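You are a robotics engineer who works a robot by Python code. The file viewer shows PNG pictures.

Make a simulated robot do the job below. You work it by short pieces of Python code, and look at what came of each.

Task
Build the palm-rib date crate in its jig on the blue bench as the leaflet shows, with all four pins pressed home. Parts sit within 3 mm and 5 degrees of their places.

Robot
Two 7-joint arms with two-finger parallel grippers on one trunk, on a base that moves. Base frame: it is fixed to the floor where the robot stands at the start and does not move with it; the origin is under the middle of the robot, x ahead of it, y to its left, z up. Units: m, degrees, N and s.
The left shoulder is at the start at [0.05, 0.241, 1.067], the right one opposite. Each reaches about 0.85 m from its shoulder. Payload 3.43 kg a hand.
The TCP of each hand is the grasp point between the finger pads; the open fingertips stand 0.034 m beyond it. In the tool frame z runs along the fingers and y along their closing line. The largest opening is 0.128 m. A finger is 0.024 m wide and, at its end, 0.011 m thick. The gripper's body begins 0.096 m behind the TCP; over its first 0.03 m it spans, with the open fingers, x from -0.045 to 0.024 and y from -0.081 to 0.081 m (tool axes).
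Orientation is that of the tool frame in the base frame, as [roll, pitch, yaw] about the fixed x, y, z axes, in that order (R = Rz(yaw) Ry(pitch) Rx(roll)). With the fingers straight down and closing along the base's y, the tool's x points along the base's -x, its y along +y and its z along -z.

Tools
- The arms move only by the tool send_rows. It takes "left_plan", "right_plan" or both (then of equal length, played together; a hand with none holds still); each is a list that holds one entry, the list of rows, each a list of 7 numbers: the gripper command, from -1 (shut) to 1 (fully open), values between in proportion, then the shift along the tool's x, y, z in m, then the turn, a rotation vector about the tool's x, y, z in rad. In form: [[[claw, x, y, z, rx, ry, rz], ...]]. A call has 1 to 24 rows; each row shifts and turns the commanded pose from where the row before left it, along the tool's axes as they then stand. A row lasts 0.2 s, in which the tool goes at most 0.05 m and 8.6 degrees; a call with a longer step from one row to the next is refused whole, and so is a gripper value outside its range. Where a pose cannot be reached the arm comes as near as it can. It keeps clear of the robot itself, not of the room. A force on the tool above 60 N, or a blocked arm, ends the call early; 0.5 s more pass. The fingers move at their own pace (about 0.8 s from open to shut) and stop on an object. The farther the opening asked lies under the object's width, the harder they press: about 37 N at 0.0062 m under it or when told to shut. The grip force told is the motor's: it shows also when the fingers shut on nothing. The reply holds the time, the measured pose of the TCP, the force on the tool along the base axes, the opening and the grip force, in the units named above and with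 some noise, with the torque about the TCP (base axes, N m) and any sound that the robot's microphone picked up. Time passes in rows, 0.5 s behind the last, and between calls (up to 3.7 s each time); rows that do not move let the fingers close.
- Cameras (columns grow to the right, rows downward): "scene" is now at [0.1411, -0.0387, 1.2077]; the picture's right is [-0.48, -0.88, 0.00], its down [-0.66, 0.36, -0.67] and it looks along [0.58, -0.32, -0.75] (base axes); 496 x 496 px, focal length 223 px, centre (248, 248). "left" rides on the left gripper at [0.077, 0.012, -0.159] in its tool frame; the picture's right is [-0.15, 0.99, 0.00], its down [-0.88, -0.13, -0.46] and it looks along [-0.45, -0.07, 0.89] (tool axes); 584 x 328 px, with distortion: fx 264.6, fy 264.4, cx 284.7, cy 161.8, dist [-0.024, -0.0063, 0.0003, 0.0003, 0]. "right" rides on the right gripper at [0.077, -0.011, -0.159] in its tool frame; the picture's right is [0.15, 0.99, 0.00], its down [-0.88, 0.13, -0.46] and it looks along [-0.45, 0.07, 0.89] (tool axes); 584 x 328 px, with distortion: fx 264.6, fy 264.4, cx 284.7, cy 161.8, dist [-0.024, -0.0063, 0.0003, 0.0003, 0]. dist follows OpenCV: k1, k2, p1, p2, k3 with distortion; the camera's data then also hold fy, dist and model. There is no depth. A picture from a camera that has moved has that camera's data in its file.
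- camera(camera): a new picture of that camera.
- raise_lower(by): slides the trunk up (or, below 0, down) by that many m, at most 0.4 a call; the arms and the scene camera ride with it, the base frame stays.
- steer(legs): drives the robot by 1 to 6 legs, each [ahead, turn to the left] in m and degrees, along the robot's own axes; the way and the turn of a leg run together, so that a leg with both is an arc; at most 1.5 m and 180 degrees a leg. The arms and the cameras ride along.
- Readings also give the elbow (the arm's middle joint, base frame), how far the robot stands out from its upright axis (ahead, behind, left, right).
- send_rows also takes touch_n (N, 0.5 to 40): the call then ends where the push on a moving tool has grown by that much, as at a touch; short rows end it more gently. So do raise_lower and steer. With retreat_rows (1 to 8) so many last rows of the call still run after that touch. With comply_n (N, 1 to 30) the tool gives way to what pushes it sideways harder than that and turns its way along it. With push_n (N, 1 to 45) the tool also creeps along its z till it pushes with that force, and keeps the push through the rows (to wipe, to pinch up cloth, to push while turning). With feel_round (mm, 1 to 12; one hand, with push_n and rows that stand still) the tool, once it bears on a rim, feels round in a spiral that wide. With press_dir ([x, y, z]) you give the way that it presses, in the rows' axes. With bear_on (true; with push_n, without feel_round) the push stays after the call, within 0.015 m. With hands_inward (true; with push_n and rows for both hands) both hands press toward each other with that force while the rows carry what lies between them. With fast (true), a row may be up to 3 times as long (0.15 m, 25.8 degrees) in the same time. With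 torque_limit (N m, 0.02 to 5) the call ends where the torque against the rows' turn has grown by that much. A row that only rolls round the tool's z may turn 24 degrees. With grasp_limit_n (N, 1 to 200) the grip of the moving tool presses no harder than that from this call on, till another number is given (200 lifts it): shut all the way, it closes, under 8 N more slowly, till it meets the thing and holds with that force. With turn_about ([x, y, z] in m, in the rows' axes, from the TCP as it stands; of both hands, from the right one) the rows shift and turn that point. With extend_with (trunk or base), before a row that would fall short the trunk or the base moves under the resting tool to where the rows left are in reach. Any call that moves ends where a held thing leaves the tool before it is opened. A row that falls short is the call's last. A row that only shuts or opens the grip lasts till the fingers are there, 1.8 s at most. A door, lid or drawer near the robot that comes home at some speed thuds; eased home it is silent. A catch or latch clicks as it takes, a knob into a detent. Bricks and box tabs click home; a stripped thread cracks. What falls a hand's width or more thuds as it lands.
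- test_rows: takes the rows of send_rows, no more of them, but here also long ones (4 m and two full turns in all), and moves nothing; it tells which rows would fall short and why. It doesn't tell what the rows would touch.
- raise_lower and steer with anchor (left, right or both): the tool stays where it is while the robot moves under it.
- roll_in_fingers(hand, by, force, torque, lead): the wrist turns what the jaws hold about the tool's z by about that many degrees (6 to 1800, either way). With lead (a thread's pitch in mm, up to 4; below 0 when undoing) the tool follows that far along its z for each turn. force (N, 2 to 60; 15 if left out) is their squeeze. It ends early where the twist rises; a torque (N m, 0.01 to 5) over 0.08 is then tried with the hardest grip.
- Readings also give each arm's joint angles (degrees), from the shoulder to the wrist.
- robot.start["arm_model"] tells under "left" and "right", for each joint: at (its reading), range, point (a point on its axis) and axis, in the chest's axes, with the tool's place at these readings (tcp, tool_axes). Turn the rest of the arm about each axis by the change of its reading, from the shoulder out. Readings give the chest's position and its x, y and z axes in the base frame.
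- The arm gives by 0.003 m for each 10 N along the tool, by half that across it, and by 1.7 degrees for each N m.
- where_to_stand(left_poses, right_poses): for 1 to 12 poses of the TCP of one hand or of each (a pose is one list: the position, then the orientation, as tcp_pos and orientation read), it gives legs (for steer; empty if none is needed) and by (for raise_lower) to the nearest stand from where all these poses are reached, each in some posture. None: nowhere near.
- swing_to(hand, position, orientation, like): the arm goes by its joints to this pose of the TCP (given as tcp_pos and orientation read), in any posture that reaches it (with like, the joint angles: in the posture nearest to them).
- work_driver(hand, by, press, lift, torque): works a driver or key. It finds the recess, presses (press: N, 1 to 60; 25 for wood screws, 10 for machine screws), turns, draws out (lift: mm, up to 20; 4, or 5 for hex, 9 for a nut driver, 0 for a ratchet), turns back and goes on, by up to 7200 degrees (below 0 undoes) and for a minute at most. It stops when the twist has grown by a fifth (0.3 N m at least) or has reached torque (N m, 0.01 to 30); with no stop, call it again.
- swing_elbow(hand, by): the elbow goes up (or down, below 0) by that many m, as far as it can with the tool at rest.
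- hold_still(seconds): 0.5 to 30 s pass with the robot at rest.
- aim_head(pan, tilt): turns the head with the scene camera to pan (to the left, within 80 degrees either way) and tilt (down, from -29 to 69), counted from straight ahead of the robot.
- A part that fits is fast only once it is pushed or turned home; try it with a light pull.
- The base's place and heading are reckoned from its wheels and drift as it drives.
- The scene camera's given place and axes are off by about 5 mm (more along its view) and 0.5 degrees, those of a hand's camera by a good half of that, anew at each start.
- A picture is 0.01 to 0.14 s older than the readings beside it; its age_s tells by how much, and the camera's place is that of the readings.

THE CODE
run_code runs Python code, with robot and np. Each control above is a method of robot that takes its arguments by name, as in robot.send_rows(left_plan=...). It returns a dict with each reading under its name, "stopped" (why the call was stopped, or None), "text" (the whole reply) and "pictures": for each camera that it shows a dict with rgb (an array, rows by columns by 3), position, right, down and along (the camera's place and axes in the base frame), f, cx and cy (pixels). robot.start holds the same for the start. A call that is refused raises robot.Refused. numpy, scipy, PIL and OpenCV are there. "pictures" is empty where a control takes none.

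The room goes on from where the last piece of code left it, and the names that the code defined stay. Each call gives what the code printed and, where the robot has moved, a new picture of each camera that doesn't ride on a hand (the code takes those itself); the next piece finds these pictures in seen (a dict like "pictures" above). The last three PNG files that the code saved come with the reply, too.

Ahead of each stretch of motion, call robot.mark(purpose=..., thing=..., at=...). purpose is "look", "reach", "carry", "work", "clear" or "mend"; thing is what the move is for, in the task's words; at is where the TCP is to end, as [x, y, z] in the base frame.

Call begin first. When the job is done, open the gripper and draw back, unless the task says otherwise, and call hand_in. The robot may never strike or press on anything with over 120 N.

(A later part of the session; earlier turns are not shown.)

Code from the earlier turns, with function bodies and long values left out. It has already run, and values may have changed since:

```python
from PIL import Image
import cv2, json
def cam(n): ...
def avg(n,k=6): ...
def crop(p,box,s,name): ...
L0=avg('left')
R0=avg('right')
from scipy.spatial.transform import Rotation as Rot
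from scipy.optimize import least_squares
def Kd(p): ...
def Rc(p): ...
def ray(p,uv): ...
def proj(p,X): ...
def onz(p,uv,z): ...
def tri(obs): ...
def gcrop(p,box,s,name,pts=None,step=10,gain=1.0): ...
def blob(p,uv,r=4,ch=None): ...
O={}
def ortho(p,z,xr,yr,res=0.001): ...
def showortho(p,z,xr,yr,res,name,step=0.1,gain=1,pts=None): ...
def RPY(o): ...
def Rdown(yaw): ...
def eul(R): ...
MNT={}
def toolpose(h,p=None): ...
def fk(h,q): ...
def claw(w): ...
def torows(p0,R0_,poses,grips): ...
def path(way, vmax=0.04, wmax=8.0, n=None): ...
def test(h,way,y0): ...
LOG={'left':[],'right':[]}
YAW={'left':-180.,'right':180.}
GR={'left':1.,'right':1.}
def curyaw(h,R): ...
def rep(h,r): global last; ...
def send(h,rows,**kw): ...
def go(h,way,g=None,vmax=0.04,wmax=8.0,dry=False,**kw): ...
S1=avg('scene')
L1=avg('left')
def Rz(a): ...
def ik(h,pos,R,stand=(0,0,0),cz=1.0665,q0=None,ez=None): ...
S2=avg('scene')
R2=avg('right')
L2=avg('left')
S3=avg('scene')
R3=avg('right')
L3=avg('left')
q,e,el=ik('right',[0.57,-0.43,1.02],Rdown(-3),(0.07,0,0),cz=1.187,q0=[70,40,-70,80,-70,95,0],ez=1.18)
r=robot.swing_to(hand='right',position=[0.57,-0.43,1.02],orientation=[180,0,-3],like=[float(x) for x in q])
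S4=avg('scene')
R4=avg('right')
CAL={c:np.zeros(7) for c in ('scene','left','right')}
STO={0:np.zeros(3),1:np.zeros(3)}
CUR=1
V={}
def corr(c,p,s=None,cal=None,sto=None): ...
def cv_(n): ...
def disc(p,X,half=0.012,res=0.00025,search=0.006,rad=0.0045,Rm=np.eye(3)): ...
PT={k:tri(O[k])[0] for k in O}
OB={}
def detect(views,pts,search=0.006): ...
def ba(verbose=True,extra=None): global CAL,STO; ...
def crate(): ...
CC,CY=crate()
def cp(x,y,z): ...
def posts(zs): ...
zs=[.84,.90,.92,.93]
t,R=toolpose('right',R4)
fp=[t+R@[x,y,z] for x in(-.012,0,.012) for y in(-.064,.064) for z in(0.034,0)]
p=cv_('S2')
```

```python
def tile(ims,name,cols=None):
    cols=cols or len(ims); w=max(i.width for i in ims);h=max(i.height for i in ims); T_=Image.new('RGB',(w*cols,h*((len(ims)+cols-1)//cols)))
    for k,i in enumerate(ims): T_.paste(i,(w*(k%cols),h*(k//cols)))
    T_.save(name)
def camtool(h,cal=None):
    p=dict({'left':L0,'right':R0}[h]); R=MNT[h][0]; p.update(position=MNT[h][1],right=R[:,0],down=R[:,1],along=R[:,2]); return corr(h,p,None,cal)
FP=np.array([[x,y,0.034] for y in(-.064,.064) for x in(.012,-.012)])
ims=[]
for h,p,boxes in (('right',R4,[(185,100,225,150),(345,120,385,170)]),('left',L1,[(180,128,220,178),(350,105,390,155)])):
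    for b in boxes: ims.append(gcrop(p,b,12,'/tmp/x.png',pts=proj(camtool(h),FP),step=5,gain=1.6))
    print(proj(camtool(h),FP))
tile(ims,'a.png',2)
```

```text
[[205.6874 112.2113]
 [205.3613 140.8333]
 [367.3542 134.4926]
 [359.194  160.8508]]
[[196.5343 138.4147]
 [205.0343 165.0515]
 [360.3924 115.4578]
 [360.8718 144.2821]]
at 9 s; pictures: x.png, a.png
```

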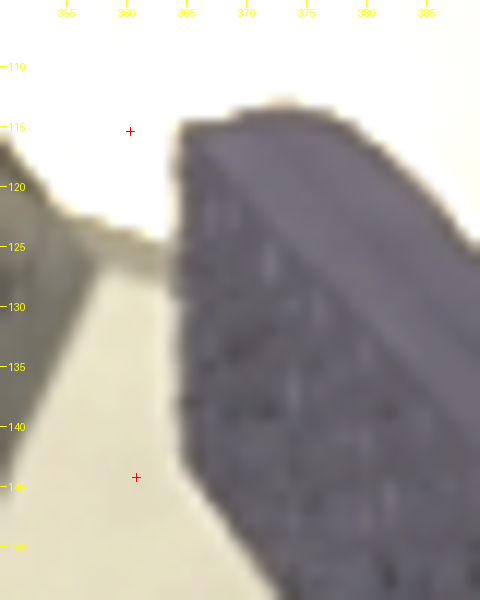

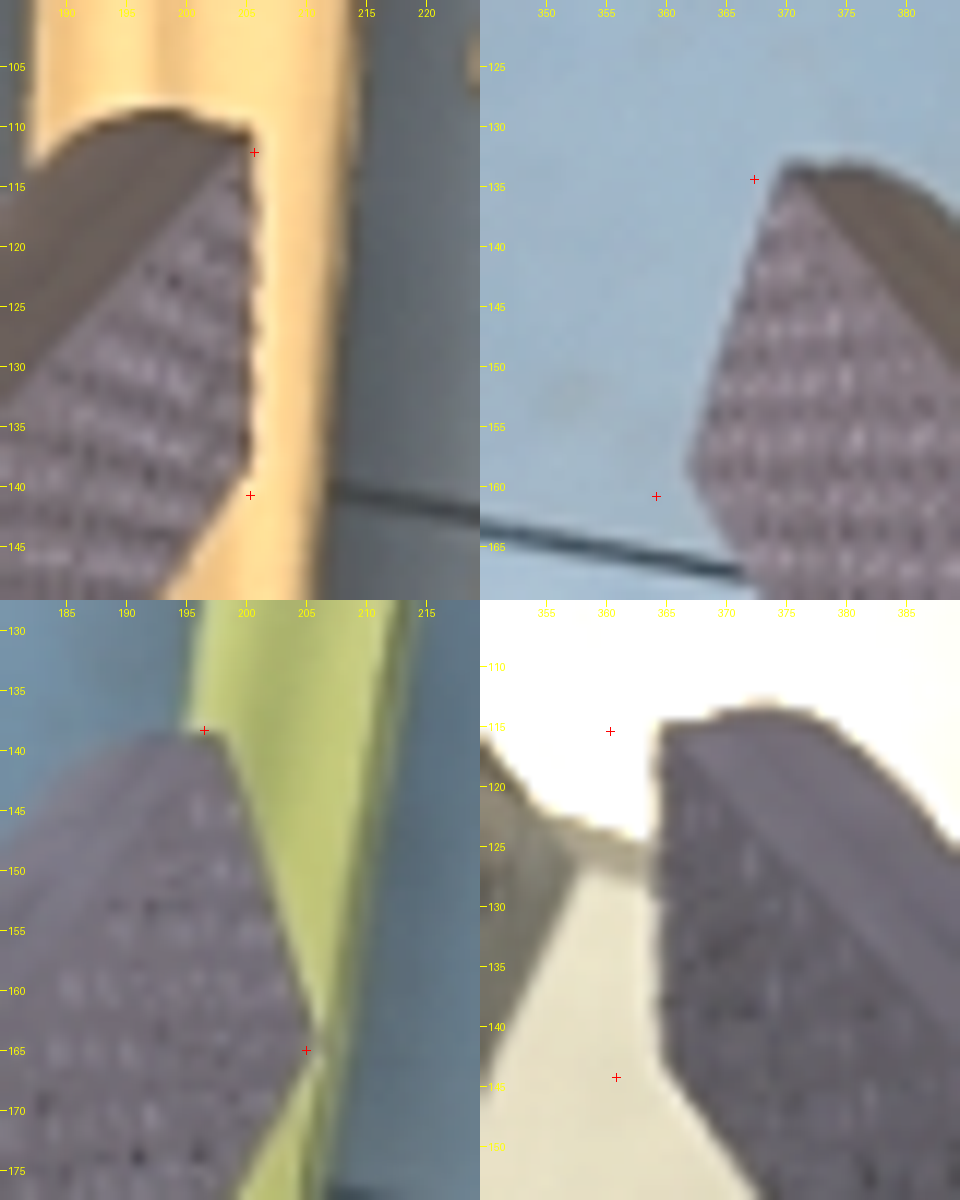

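```python
def mrot(sg):
    a=sg*0.1466; r=np.array([a,np.sqrt(1-a*a),0]); s=0.4557; al=np.array([-r[1]*s,r[0]*s,np.sqrt(1-s*s)]); return np.c_[r,np.cross(al,r),al]
NOM={'right':np.array([.077,-.0113,-.159]),'left':np.array([.077,.0117,-.159])}
MNT={'right':[mrot(1),NOM['right'].copy()],'left':[mrot(-1),NOM['left'].copy()]}
FO={'right':np.array([(205.8,110.2),(205.5,138.7),(369.9,132.6),(361.5,158.9)]),'left':np.array([(197.9,138.1),(206.3,164.8),(364.1,114.4),(364.3,143.0)])}
DIST=[('mL','mR',.27),('mN','mF',.17),('A1','A3',.17),('B1','B3',.17),('C1','C2',.135),('D1','D3',.27)]
def ba(verbose=True):
    names=[k for k in PT if any(o[1]==k for o in OB)]; cams=list(CAL); sts=[s for s in STO if s!=CUR]
    x0=np.r_[np.concatenate([CAL[c] for c in cams]),np.concatenate([STO[s] for s in sts]),np.concatenate([PT[k] for k in names])]
    P0=np.array([PT[k] for k in names]); byv={}
    for h in NOM: MNT[h][1]=NOM[h].copy()
    for (n,k),o in OB.items(): byv.setdefault(n,[]).append((names.index(k),o[0]))
    byv={n:([i for i,_ in l],np.array([u for _,u in l])) for n,l in byv.items()}
    def un(x):
        cal={c:x[7*i:7*i+7] for i,c in enumerate(cams)}; sto={s:x[21+3*i:24+3*i] for i,s in enumerate(sts)}; sto[CUR]=np.zeros(3)
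        return cal,sto,x[21+3*len(sts):].reshape(-1,3)
    def f(x):
        cal,sto,X=un(x); e=[]
        for n,(ii,uu) in byv.items():
            c,s,p=V[n]; e.append((proj(corr(c,p,s,cal,sto),X[ii])-uu).ravel()/0.2)
        for c in cams: e.append(cal[c]/(np.array([.005,.005,.008,.009,.009,.009,.003])*(1 if c=='scene' else .6)))
        for s in sts: e.append(sto[s]/[.05,.05,.08])
        e.append((X-P0).ravel()/0.01)
        for h in FO: e.append((proj(camtool(h,cal),FP)-FO[h]).ravel()/1.0)
        e.append([(np.linalg.norm(X[names.index(a)]-X[names.index(b)])-d)/0.0004 for a,b,d in DIST if a in names and b in names])
        return np.concatenate(e)
    s=least_squares(f,x0,loss='soft_l1',f_scale=1.5,x_scale=0.001,max_nfev=25); cal,sto,X=un(s.x); CAL.update(cal); STO.update(sto)
    cov=np.linalg.inv(s.jac.T@s.jac); sd=np.sqrt(np.diag(cov)); SD=sd[21+3*len(sts):].reshape(-1,3)
    for k,x in zip(names,X): PT[k]=x.copy()
    for h in FO:
        def g(t):
            MNT[h][1]=NOM[h]+t; return (proj(camtool(h),FP)-FO[h]).ravel()
        q=least_squares(g,np.zeros(3),x_scale=0.001); g(q.x)
        if verbose: print(h,'finger frame shift',(q.x*1000).round(2),np.abs(q.fun).max().round(2))
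    res={(n,k):np.linalg.norm(proj(cv_(n),PT[k])-o[0]) for (n,k),o in OB.items()}
    print('n',len(res),'median px',np.median(list(res.values())).round(3),'bad',{k:round(float(v),1) for k,v in res.items() if v>0.7})
    if verbose:
        for i,c in enumerate(cams): print(c,(CAL[c][:3]*1000).round(2),np.degrees(CAL[c][3:6]).round(2),CAL[c][6].round(4),'sd',(sd[7*i:7*i+3]*1000).round(2))
        print(STO)
        for k,d in zip(names,SD):
            if verbose is True or k in verbose: print(k,PT[k],(d*1000).round(2),sum(o[1]==k for o in OB))
    return res
res=ba(); CC,CY=crate()
print(toolpose('right'),toolpose('right',R0)[0],toolpose('left',L1)[0],toolpose('left',L0)[0])
showortho(cv_('R4'),PT['C2'][2],(0.45,0.68),(-0.55,-0.33),0.00025,'a.png',step=0.01,gain=1.6)
```

```text
right finger frame shift [-1.59 -0.46  2.  ] 0.42
left finger frame shift [-0.51 -0.48  1.28] 0.57
n 146 median px 0.181 bad {('R0', 'E1'): 0.8}
scene [ 1.8   2.21 -2.36] [ 0.25  0.11 -0.05] 0.0011 sd [0.62 0.78 1.15]
left [ 1.23 -2.26 -0.46] [-0.07  0.35  0.03] 0.0001 sd [0.46 0.5  0.96]
right [-2.89  0.84 -4.22] [-0.2   0.34  0.28] -0.0005 sd [0.44 0.56 1.02]
{0: array([ 0.0014,  0.0004, -0.0005]), 1: array([0., 0., 0.])}
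A1 [0.4064 0.1231 0.819 ] [0.35 0.29 0.92] 11
A2 [0.4912 0.1172 0.8191] [0.42 0.31 0.97] 9
A3 [0.5759 0.1115 0.819 ] [0.45 0.32 0.98] 7
B1 [0.4314 0.0127 0.8188] [0.31 0.28 0.87] 11
B2 [ 0.5134 -0.01    0.8189] [0.39 0.3  0.93] 8
B3 [ 0.5954 -0.0323  0.819 ] [0.39 0.33 0.94] 8
mL [ 0.5183 -0.0954  0.8388] [0.26 0.25 0.83] 9
mR [ 0.4905 -0.3642  0.8391] [0.23 0.19 0.85] 9
mN [ 0.4201 -0.2211  0.8184] [0.26 0.27 0.87] 9
mF [ 0.589  -0.2386  0.8188] [0.26 0.24 0.84] 9
C1 [ 0.4925 -0.4473  0.8192] [0.23 0.23 0.88] 8
D1 [ 0.3312 -0.6191  0.8198] [0.32 0.69 1.15] 7
D2 [ 0.4661 -0.6315  0.8192] [0.45 0.77 1.11] 7
D3 [ 0.6004 -0.6423  0.8198] [0.35 0.54 1.07] 6
E1 [ 0.5005 -0.7146  0.819 ] [0.36 0.51 0.93] 8
E2 [ 0.6363 -0.7316  0.8173] [2.91 4.6  3.16] 3
C2 [ 0.6274 -0.4549  0.8193] [0.28 0.33 0.96] 6
C3 [ 0.763  -0.463   0.8187] [3.2  2.4  2.61] 4
F2 [ 0.8213 -0.4647  0.8228] [3.51 2.39 2.59] 4
G2 [ 0.8735 -0.5806  0.8197] [4.27 3.41 2.84] 3
crate [ 0.5045 -0.2298  0.8288] -5.9 -5.89 0.2703 0.1699
(array([ 0.5728, -0.4297,  1.0225]), array([[ 0.9986, -0.0522, -0.0005],
       [-0.0522, -0.9986, -0.0021],
       [-0.0004,  0.0022, -1.    ]])) [ 0.2546 -0.3578  1.1348] [0.3597 0.2208 1.0206] [ 0.3679 -0.053   1.1066]
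at 9 s; pictures: a.png
```

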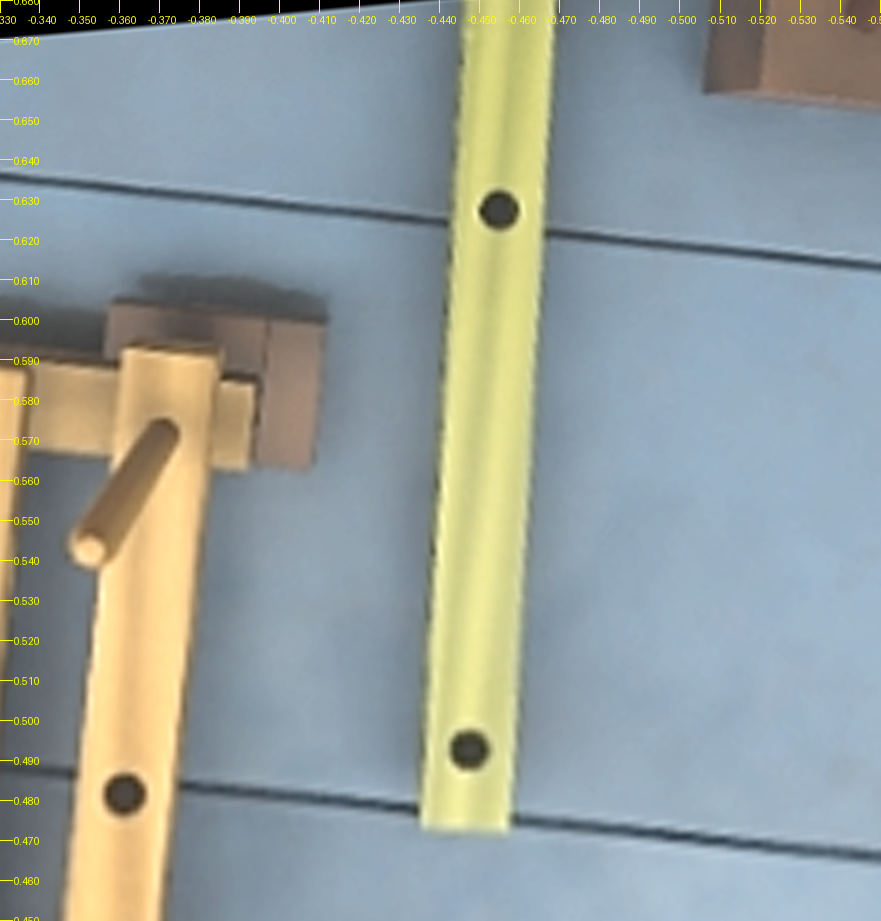

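```python
def ribpose(a,b):
    d=PT[b]-PT[a]; return np.degrees(np.arctan2(d[1],d[0]))
NV=[5]
def snap(h,k=4):
    p=avg(h,k); n=h[0].upper()+str(NV[0]); NV[0]+=1; V[n]=(h,CUR,p); return n
yC=ribpose('C1','C2'); print(yC)
robot.mark(purpose='reach',thing='long palm rib',at=[*map(float,PT['C2'][:2]),0.837])
r=go('right',[[*PT['C2'][:2],0.93,yC],[*PT['C2'][:2],0.875,yC]],g=claw(0.05))
n=snap('right'); detect([n],list(PT),0.004); ba(['C1','C2','mF','mR']); CC,CY=crate(); print(n,toolpose('right')[0],ribpose('C1','C2'))
crop(V[n][2],(0,0,584,328),2.2,'a.png')
```

```text
-3.224953025801903
t 11.0 stop None | tcp [ 0.6255 -0.456   0.8735] [179.91   0.05  -2.97] read [0.6239, -0.4544, 0.8723] F [0.6, 0.2, 1.1] T [0.0, 0.0, -0.03] gap 0.0505 0.0 
   q [72.3, 50.4, -72.2, 58.1, -101.6, 87.5, 9.2] elbow [0.3246, -0.4671, 1.1244] chest [0.0704, -0.0012, 1.1855]
right finger frame shift [-1.74 -0.49  2.22] 0.42
left finger frame shift [-0.51 -0.49  1.26] 0.57
n 147 median px 0.17 bad {('R0', 'E1'): 0.8}
scene [ 1.74  2.21 -2.34] [ 0.24  0.11 -0.05] 0.0012 sd [0.62 0.78 1.15]
left [ 1.21 -2.24 -0.47] [-0.07  0.36  0.02] 0.0002 sd [0.46 0.5  0.96]
right [-2.82  0.8  -4.61] [-0.21  0.34  0.27] 0.0002 sd [0.43 0.53 0.96]
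{0: array([ 0.0014,  0.0004, -0.0005]), 1: array([0., 0., 0.])}
mR [ 0.4905 -0.3642  0.839 ] [0.22 0.19 0.84] 9
mF [ 0.5891 -0.2385  0.8187] [0.25 0.23 0.83] 9
C1 [ 0.4926 -0.4473  0.8191] [0.23 0.23 0.86] 8
C2 [ 0.6275 -0.4549  0.8191] [0.27 0.32 0.93] 6
crate [ 0.5045 -0.2298  0.8287] -5.89 -5.88 0.2703 0.1699
R5 [ 0.6258 -0.456   0.8737] -3.236509290024713
at 11 s; pictures: scene, a.png
```

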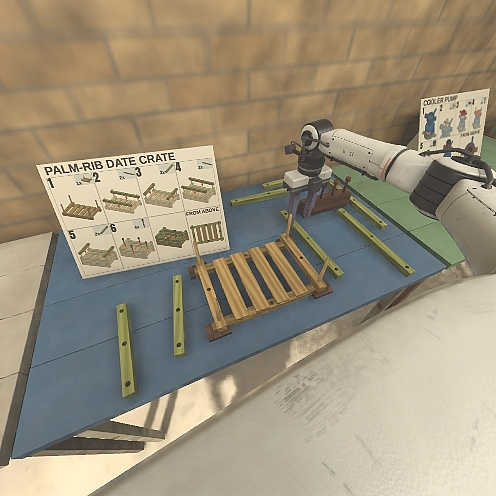

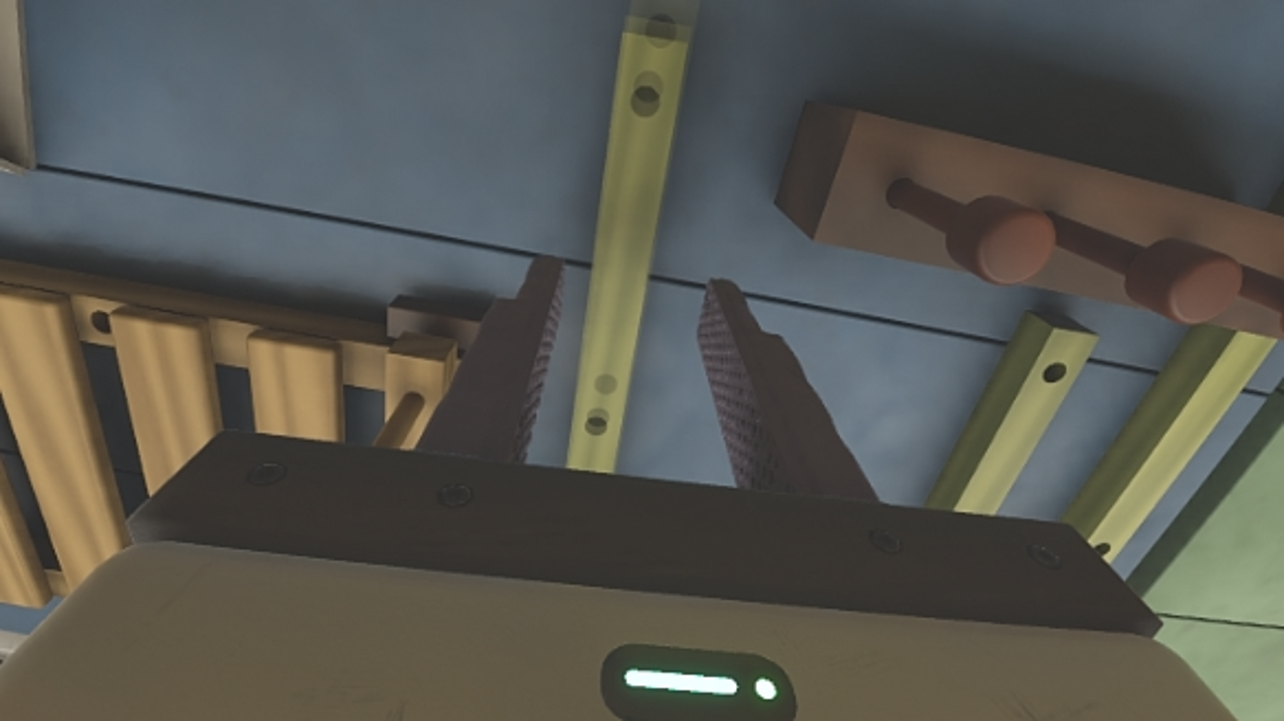

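```python
for k in [k for k in OB if k[0]=='R5']: OB.pop(k)
V.pop('R5')
ps=[cam('right') for _ in range(4)]
print([np.abs(cv2.GaussianBlur(ps[i]['rgb'].astype(float)-ps[i+1]['rgb'],(0,0),2)).max().round(1) for i in range(3)])
n=snap('right'); s=snap('scene')
crop(V[n][2],(0,0,584,328),2.2,'a.png')
showortho(cv_(s),0.819,(0.25,0.95),(-0.85,0.35),0.001,'b.png',pts=list(PT.values()))
```

```text
[np.float64(7.2), np.float64(22.2), np.float64(19.6)]
at 11 s; pictures: a.png, b.png
```

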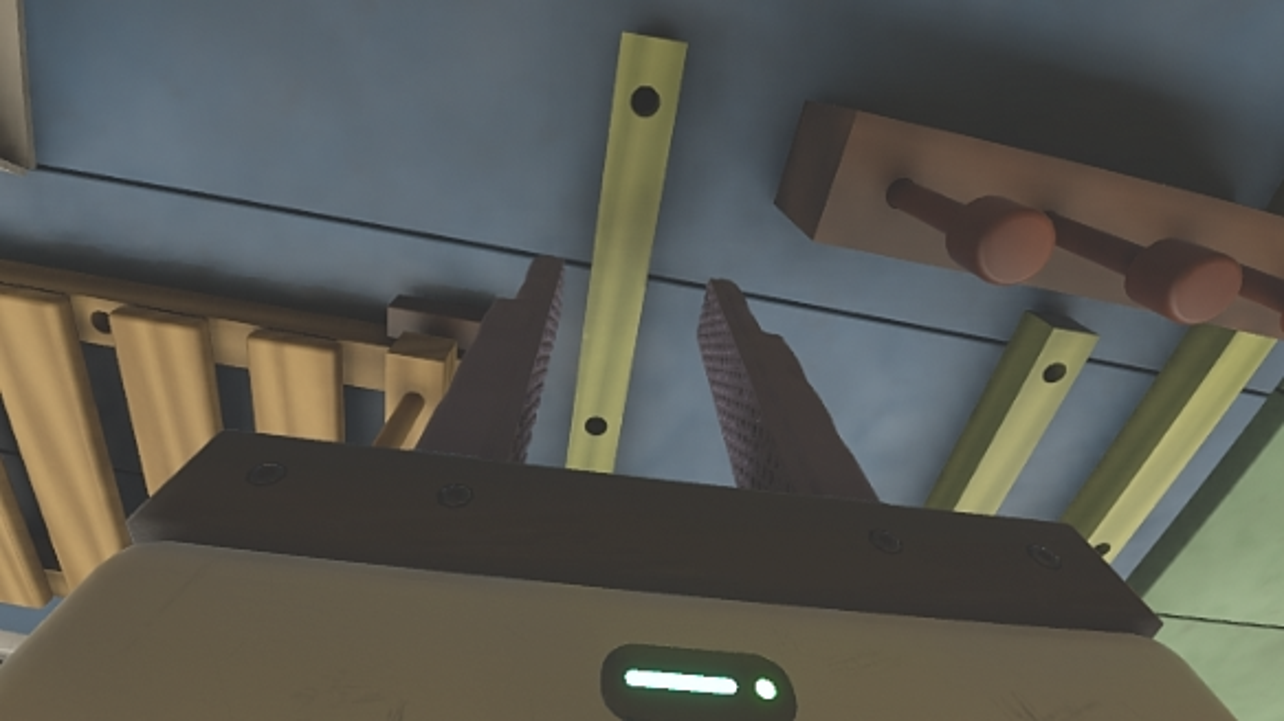

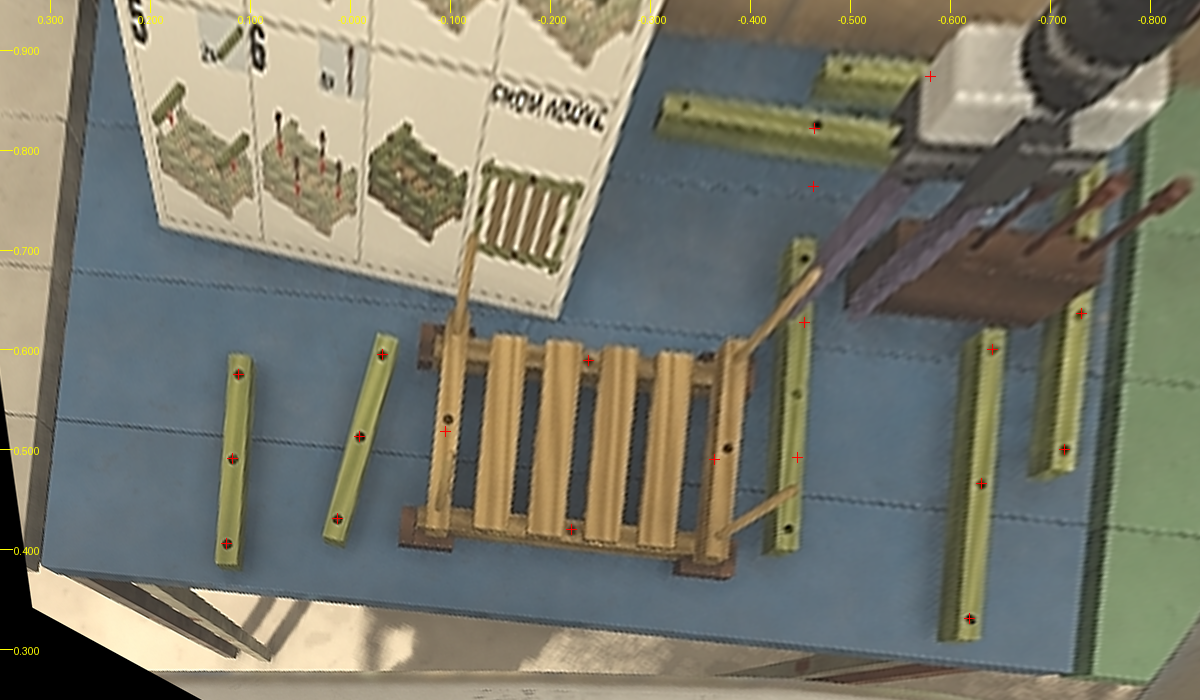

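```python
PT['c1']=np.array([.421,-.438,.819]);PT['c2']=np.array([.556,-.447,.819]);PT['c3']=np.array([.691,-.454,.819])
for q in ps: print(disc(corr('right',q),PT['c3'])[1],disc(corr('right',q),PT['c2'])[1])
GONE={'C1','C2','C3'}
def live(): return [k for k in PT if k not in GONE]
DIST+= [('c2','c3',.135)]
detect([n,s],live(),0.004); ba(['c1','c2','c3','mF','mR']); CC,CY=crate()
print([k for k in OB if k[0]==n],ribpose('c2','c3'))
ct=camtool('right')
for uv in [(100,195),(485,238),(60,237),(527,286)]: print(onz(ct,uv,-0.096))
```

```text
[ 0.6901 -0.4544  0.819 ] [ 0.5558 -0.4469  0.819 ]
[ 0.6901 -0.4543  0.819 ] [ 0.5558 -0.4469  0.819 ]
[ 0.6901 -0.4543  0.819 ] [ 0.5558 -0.4469  0.819 ]
[ 0.6901 -0.4544  0.819 ] [ 0.5558 -0.4469  0.819 ]
right finger frame shift [-1.85 -0.4   2.26] 0.42
left finger frame shift [-0.5  -0.46  1.27] 0.57
n 168 median px 0.15 bad {('R0', 'E1'): 0.8}
scene [ 1.67  2.26 -2.41] [ 0.25  0.12 -0.04] 0.0014 sd [0.6  0.76 1.12]
left [ 1.16 -2.22 -0.49] [-0.06  0.36  0.03] 0.0003 sd [0.46 0.49 0.96]
right [-2.94  0.66 -4.78] [-0.22  0.35  0.27] 0.0005 sd [0.42 0.53 0.93]
{0: array([ 0.0014,  0.0004, -0.0006]), 1: array([0., 0., 0.])}
mR [ 0.4906 -0.3642  0.839 ] [0.22 0.19 0.84] 10
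mF [ 0.5891 -0.2384  0.8187] [0.25 0.23 0.83] 10
c1 [ 0.4213 -0.438   0.8192] [3.19 5.91 7.48] 1
c2 [ 0.5557 -0.4468  0.8188] [0.38 0.3  0.94] 2
c3 [ 0.6903 -0.4542  0.82  ] [0.33 0.33 1.21] 2
crate [ 0.5045 -0.2297  0.8287] -5.89 -5.86 0.2703 0.1699
[('R6', 'D3'), ('R6', 'c2'), ('R6', 'c3')] -3.159661248805817
[ 0.0241 -0.0626 -0.096 ]
[ 0.024   0.0614 -0.096 ]
[ 0.0046 -0.0793 -0.096 ]
[ 0.0026  0.0915 -0.096 ]
at 11 s; pictures: none, as the robot has not moved
```

```python
yC=ribpose('c2','c3')
robot.mark(purpose='reach',thing='long palm rib',at=[*map(float,PT['c2'][:2]),0.838])
r=go('right',[[PT['c2'][0]+0.012,PT['c2'][1],0.868,yC],[*PT['c2'][:2],0.838,yC]],g=claw(0.038),vmax=0.025)
n=snap('right'); detect([n],live(),0.003); ba(['c2','c3','mF','mR']); CC,CY=crate(); print(n,[k for k in OB if k[0]==n],toolpose('right')[0],ribpose('c2','c3'))
crop(V[n][2],(0,0,584,328),2.2,'a.png')
```

```text
t 12.6 stop None | tcp [ 0.5571 -0.4467  0.8388] [-179.66   -0.09   -3.44] read [0.5547, -0.4469, 0.8367] F [0.2, -0.7, 0.0] T [-0.03, -0.03, 0.02] gap 0.0384 0.1 
   q [63.3, 63.1, -72.2, 79.8, -100.3, 81.6, 19.1] elbow [0.2634, -0.5132, 1.1193] chest [0.0705, -0.0013, 1.1855]
right finger frame shift [-1.75 -0.45  2.44] 0.4
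left finger frame shift [-0.39 -0.4   1.01] 0.55
n 170 median px 0.143 bad {('R0', 'E1'): 0.9, ('R8', 'D3'): 0.7}
scene [ 1.54  2.4  -2.1 ] [ 0.24  0.14 -0.03] 0.0015 sd [0.6  0.76 1.12]
left [ 1.12 -2.17 -0.24] [-0.04  0.36  0.04] 0.0005 sd [0.45 0.49 0.95]
right [-2.9   1.06 -5.16] [-0.16  0.35  0.29] 0.0019 sd [0.42 0.49 0.86]
{0: array([ 0.0014,  0.0005, -0.0006]), 1: array([0., 0., 0.])}
mR [ 0.4905 -0.3641  0.8386] [0.21 0.18 0.82] 10
mF [ 0.589  -0.2384  0.8183] [0.24 0.22 0.81] 10
c2 [ 0.5555 -0.4468  0.8187] [0.37 0.3  0.92] 2
c3 [ 0.6902 -0.4543  0.8195] [0.29 0.33 1.19] 2
crate [ 0.5044 -0.2297  0.8284] -5.91 -5.86 0.2703 0.1699
R8 [('R8', 'D3'), ('R8', 'E1')] [ 0.557  -0.4468  0.839 ] -3.1886490428291316
at 13 s; pictures: scene, a.png
```

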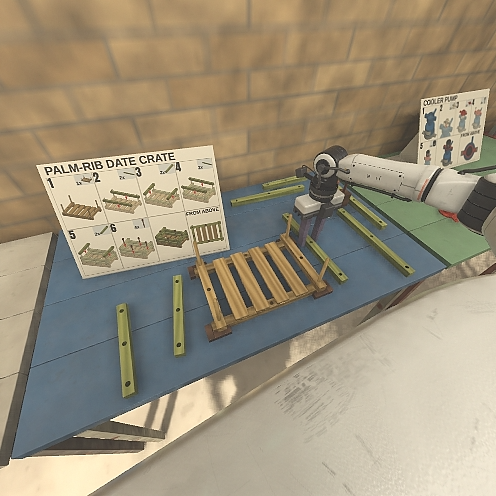

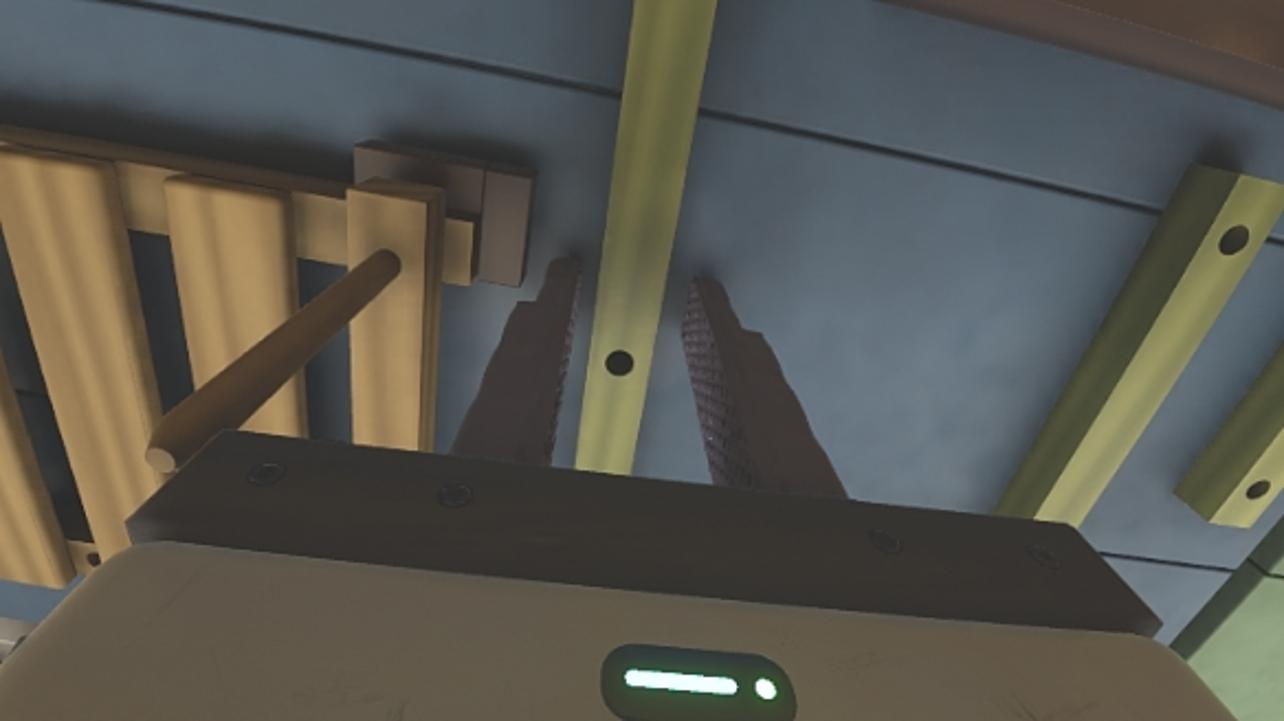

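```python
p=cv_(n); X=onz(p,(281,164.5),0.819); d=disc(p,X); print(d)
s=snap('scene'); 
for k in('c1','c2','c3'): print(k,disc(cv_(s),PT[k]+d[1]-PT['c2']))
print(onz(p,(161/2.2-.27,461/2.2-.27),0.931),cp(.085,-.135,.931))
```

```text
(array([281.304 , 164.8164]), array([ 0.538 , -0.4434,  0.819 ]), np.float64(0.005122222222222225), np.float64(7.489717279346837e-05))
c1 (array([340.0687, 273.7513]), array([ 0.4023, -0.4356,  0.8193]), np.float64(0.004222222222222224), np.float64(0.00023458672883844994))
c2 (array([310.7158, 241.6547]), array([ 0.5378, -0.4433,  0.819 ]), np.float64(0.004419444444444446), np.float64(0.00034052387766691594))
c3 (array([287.2398, 216.2614]), array([ 0.6729, -0.4494,  0.8198]), np.float64(0.0038527777777777783), np.float64(0.0003353747930340309))
[ 0.5744 -0.372   0.931 ] [ 0.5751 -0.3727  0.931 ]
at 13 s; pictures: none, as the robot has not moved
```

```python
GONE|={'c1','c2','c3'}
def grip(h,g,n=1,**kw):
    GR[h]=g; return send(h,[[float(g),0,0,0,0,0,0]]*n,**kw)
robot.mark(purpose='reach',thing='long palm rib',at=[0.538,-0.4434,0.838])
r=go('right',[[0.538,-0.4434,0.838,-2.9]],vmax=0.025)
print(disc(corr('right',cam('right')),d[1]))
r=grip('right',-1)
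n=snap('right')
def inhand(h,p,ztop):
    t,R=toolpose(h,p); q=corr(h,p); d=disc(q,[t[0],t[1],ztop])
    return None if d is None else R.T@(d[1]-t)
print(inhand('right',V[n][2],0.819))
crop(V[n][2],(0,0,584,328),2.2,'a.png')
```

```text
t 13.4 stop None | tcp [ 0.5381 -0.4432  0.839 ] [179.81   0.    -2.93] read [0.5357, -0.4416, 0.8379] F [-0.8, -0.1, 0.5] T [0.03, 0.01, 0.04] gap 0.0384 0.1 
   q [62.0, 66.2, -72.4, 85.7, -100.6, 81.2, 21.6] elbow [0.2524, -0.5153, 1.1236] chest [0.0704, -0.0012, 1.1855]
(array([289.6038, 142.2996]), array([ 0.5385, -0.4447,  0.819 ]), np.float64(0.005125000000000002), np.float64(6.39797695228759e-05))
t 14.2 stop None | tcp [ 0.5382 -0.4433  0.839 ] [179.85   0.06  -2.94] read [0.5358, -0.4417, 0.8379] F [-0.6, 0.6, -0.3] T [-0.01, 0.0, -0.01] gap 0.0214 37.0 
   q [62.0, 66.2, -72.4, 85.6, -100.5, 81.3, 21.6] elbow [0.2524, -0.5153, 1.1236] chest [0.0705, -0.0012, 1.1855]
[0.0004 0.0001 0.0199]
at 14 s; pictures: scene, a.png
```

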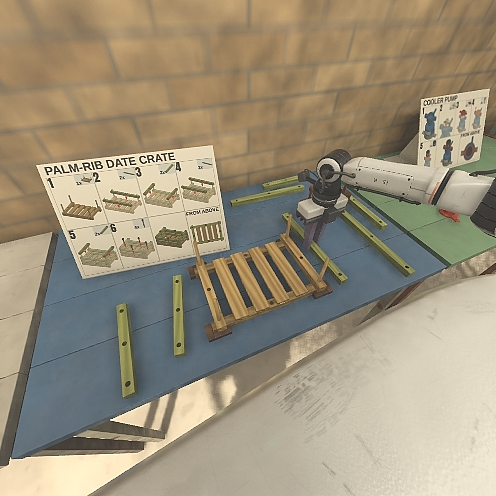

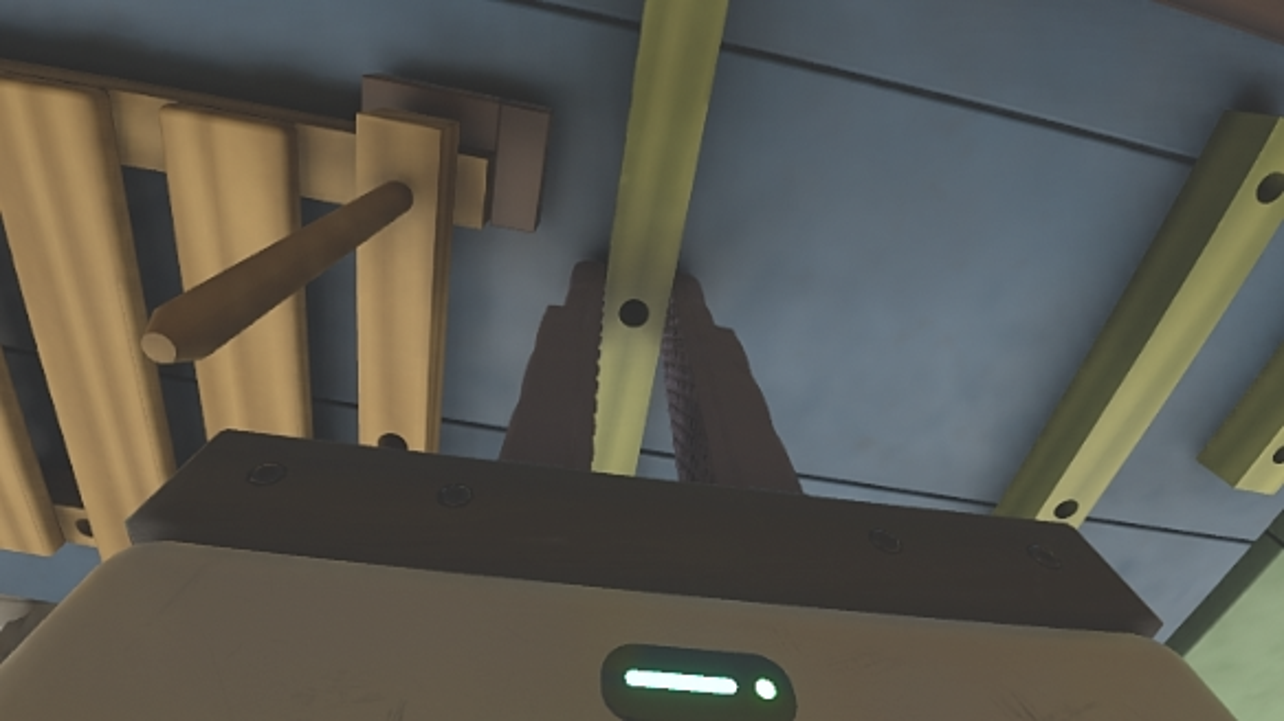

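```python
def ribedges(h,p,zt,xs=np.r_[np.arange(0.022,0.078,0.004)]):
    ct=camtool(h); ys=np.arange(-0.02,0.0201,0.0001); out=[]
    rgb=p['rgb'].astype(np.float32); g=(rgb[...,1]-rgb[...,2])
    for x in xs:
        G=np.stack(np.meshgrid(x+np.linspace(-.002,.002,7),ys,[zt],indexing='ij'),-1)[:,:,0]; uv=proj(ct,G).astype(np.float32)
        pr=cv2.remap(g,uv[...,0],uv[...,1],cv2.INTER_CUBIC).mean(0); d=np.gradient(cv2.GaussianBlur(pr[None],(0,0),6)[0])
        a=np.abs(d)*(np.abs(ys+.011)<.003); b=np.abs(d)*(np.abs(ys-.011)<.003); out.append((x,ys[a.argmax()],ys[b.argmax()]))
    o=np.array(out); m=o[:,1:].mean(1); k=np.polyfit(o[:,0],m,1)
    return np.degrees(k[0]).round(2),(k[1]*1000).round(2),(np.median(o[:,2]-o[:,1])*1000).round(2),(np.std(m-np.polyval(k,o[:,0]))*1000).round(2)
print(ribedges('right',V[n][2],0.02))
def holeinhand(h,p,zt,x=0):
    ct=camtool(h); ct['rgb']=p['rgb']; d=disc(ct,[x,0,zt],search=0.004); return None if d is None else (d[1],round(d[2]*1000,2))
s=snap('scene'); t,R=toolpose('right')
for x in(-.135,.135): 
    d=disc(cv_(s),t+R@[x,0,.02]); print(None if d is None else R.T@(d[1]-t))
tg=cp(.085,0,0.99)
robot.mark(purpose='carry',thing='long palm rib',at=[*map(float,tg[:2]),0.879])
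r=go('right',[[0.538,-0.4434,0.97,-2.9],[0.54,-0.42,0.998,10],[0.55,-0.34,1.0,48],[*tg,CY+90]])
n=snap('right');s=snap('scene'); detect([n,s],live(),0.003); ba(['mN','mL','mF','mR']); CC,CY=crate(); print(n,[k for k in OB if k[0]==n])
print(holeinhand('right',V[n][2],0.0199),ribedges('right',V[n][2],0.02))
gcrop(V[n][2],(0,0,584,328),2.2,'a.png',pts=proj(cv_(n),posts([.839,.931])),step=50,gain=1.3)
```

```text
(np.float64(0.28), np.float64(0.02), np.float64(22.2), np.float64(0.04))
[-0.1358 -0.0022  0.02  ]
[ 0.1357 -0.001   0.02  ]
t 17.9 stop None | tcp [ 0.5874 -0.2344  0.9906] [179.82  -0.31  84.07] read [0.5851, -0.2381, 0.9883] F [0.3, -0.1, 0.5] T [0.05, -0.03, -0.02] gap 0.0214 36.6 
   q [81.2, 41.2, -70.3, 88.3, -97.2, 103.3, -39.0] elbow [0.3631, -0.4294, 1.1582] chest [0.0715, -0.0015, 1.1872]
right finger frame shift [-1.51 -0.43  2.54] 0.45
left finger frame shift [-0.52 -0.61  0.9 ] 0.57
n 189 median px 0.141 bad {('R0', 'D1'): 0.7, ('R0', 'E1'): 0.9, ('R12', 'mR'): 1.0, ('R12', 'mN'): 1.1}
scene [ 1.32  2.75 -2.22] [ 0.25  0.14 -0.05] 0.0014 sd [0.58 0.74 1.1 ]
left [ 1.3  -2.37 -0.16] [-0.05  0.36  0.03] 0.0002 sd [0.46 0.49 0.95]
right [-3.04  1.48 -4.99] [-0.11  0.37  0.27] 0.0012 sd [0.41 0.45 0.84]
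{0: array([ 0.0014,  0.0006, -0.0008]), 1: array([0., 0., 0.])}
mL [ 0.5181 -0.0951  0.8385] [0.25 0.22 0.8 ] 11
mR [ 0.4904 -0.364   0.8384] [0.17 0.18 0.8 ] 12
mN [ 0.4198 -0.2207  0.8181] [0.18 0.23 0.79] 12
mF [ 0.5888 -0.2382  0.8183] [0.22 0.22 0.8 ] 11
crate [ 0.5043 -0.2295  0.8283] -5.88 -5.93 0.2703 0.17
R12 [('R12', 'mR'), ('R12', 'mN')]
(array([0.0001, 0.0005, 0.0199]), np.float64(4.71)) (np.float64(0.26), np.float64(-0.27), np.float64(22.65), np.float64(0.2))
at 18 s; pictures: scene, a.png
```

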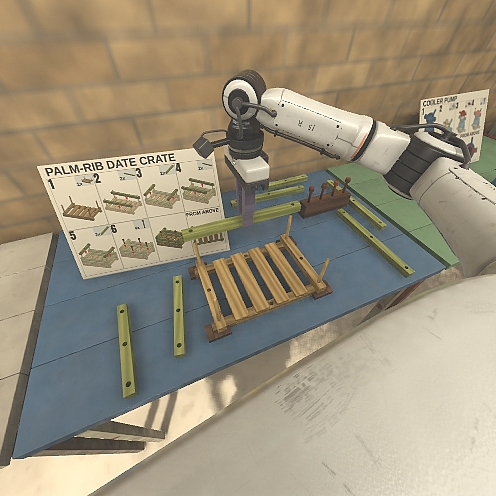

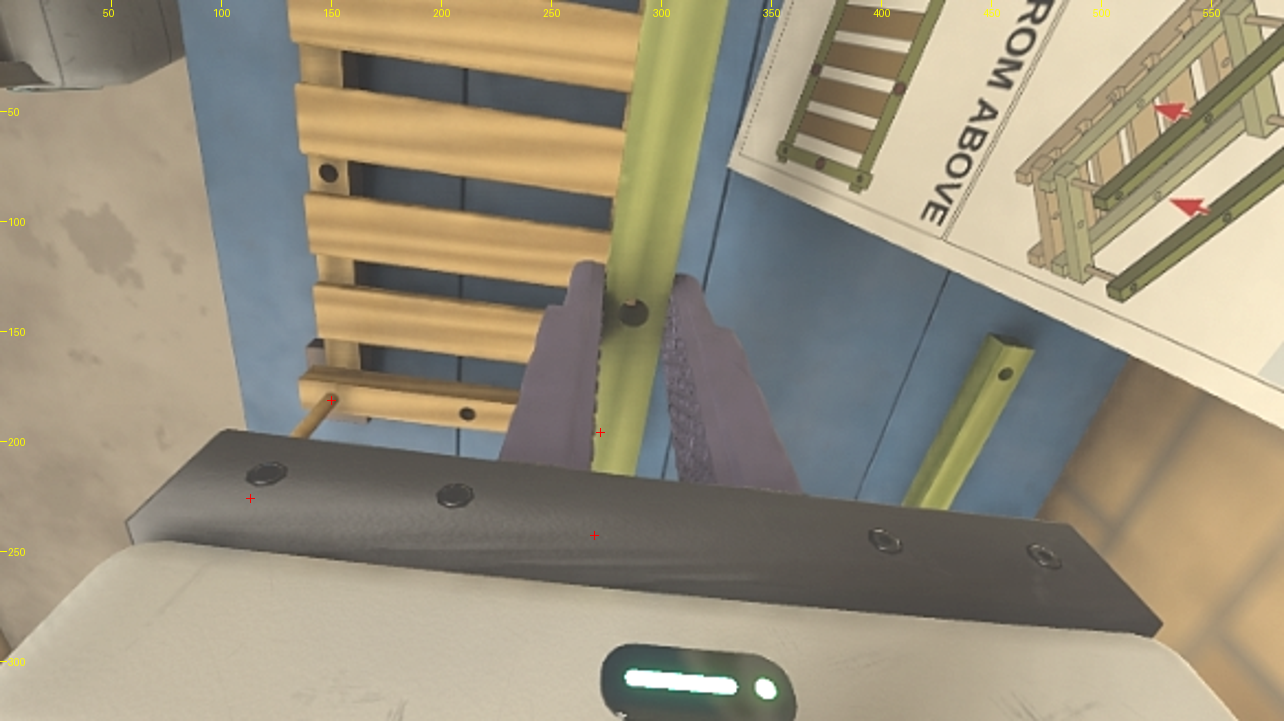

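```python
for tp,o,c in LOG['right']:
    Rr=RPY(o); Rcm=Rc(c)@MNT['right'][0].T
    print(tp,o,eul(Rcm).round(2),'cam in read-tool',(Rr.T@(c['position']-tp)*1000).round(1),'cam in cam-tool',(Rcm.T@(c['position']-tp)*1000).round(1))
for k in OB:
    if k[0] in('R4','R6','R8','R12'): print(k,(OB[k][0]-proj(cv_(k[0]),PT[k[1]])).round(2))
t,R=toolpose('right')
for x in(-.135,.135): 
    d=disc(cv_(s),t+R@[x,0,.02]); print(None if d is None else (R.T@(d[1]-t),d[1]))
l=snap('left')
gcrop(V[s][2],(170,185,340,300),7,'a.png',pts=proj(cv_(s),np.r_[posts([.931]),[t+R@[x,0,.02] for x in(-.135,.135)]]))
crop(V[l][2],(0,0,584,328),2,'b.png')
```

```text
[0.5705, -0.4297, 1.0199] [179.9, 0.1, -3.0] [179.88   0.02  -2.99] cam in read-tool [  77.5  -11.9 -159.7] cam in cam-tool [  77.7  -11.8 -159.6]
[0.6239, -0.4544, 0.8723] [179.9, 0.1, -3.0] [179.91   0.05  -2.97] cam in read-tool [  77.   -10.3 -158.3] cam in cam-tool [  77.1  -10.3 -158.2]
[0.5547, -0.4469, 0.8367] [-179.7, 0.0, -3.5] [-179.66   -0.09   -3.44] cam in read-tool [  77.3  -12.  -158.9] cam in cam-tool [  77.5  -12.  -158.8]
[0.5357, -0.4416, 0.8379] [179.8, 0.1, -3.0] [179.81   0.    -2.93] cam in read-tool [  77.5  -10.3 -157.8] cam in cam-tool [  77.7  -10.3 -157.6]
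[0.5358, -0.4417, 0.8379] [179.8, 0.2, -3.0] [179.85   0.06  -2.94] cam in read-tool [  77.3  -10.2 -157.8] cam in cam-tool [  77.7  -10.3 -157.6]
[0.5851, -0.2381, 0.9883] [179.9, -0.4, 84.1] [179.82  -0.31  84.07] cam in read-tool [  79.5  -10.  -158.7] cam in cam-tool [  79.2   -9.8 -158.8]
('R4', 'mL') [-0.05  0.13]
('R4', 'mR') [0.07 0.13]
('R4', 'mF') [0.02 0.06]
('R4', 'C1') [0.07 0.12]
('R4', 'D3') [ 0.19 -0.29]
('R4', 'E1') [0.49 0.11]
('R4', 'C2') [-0.1  -0.09]
('R6', 'D3') [0.13 0.53]
('R6', 'c2') [0.05 0.02]
('R6', 'c3') [0.03 0.04]
('R8', 'D3') [-0.61 -0.25]
('R8', 'E1') [0.03 0.05]
('R12', 'mR') [ 0.02 -0.97]
('R12', 'mN') [-0.04 -1.12]
(array([-0.1362, -0.0009,  0.02  ]), array([ 0.5725, -0.3699,  0.9699]))
(array([ 0.1335, -0.0001,  0.02  ]), array([ 0.6011, -0.1017,  0.9714]))
at 18 s; pictures: a.png, b.png
```

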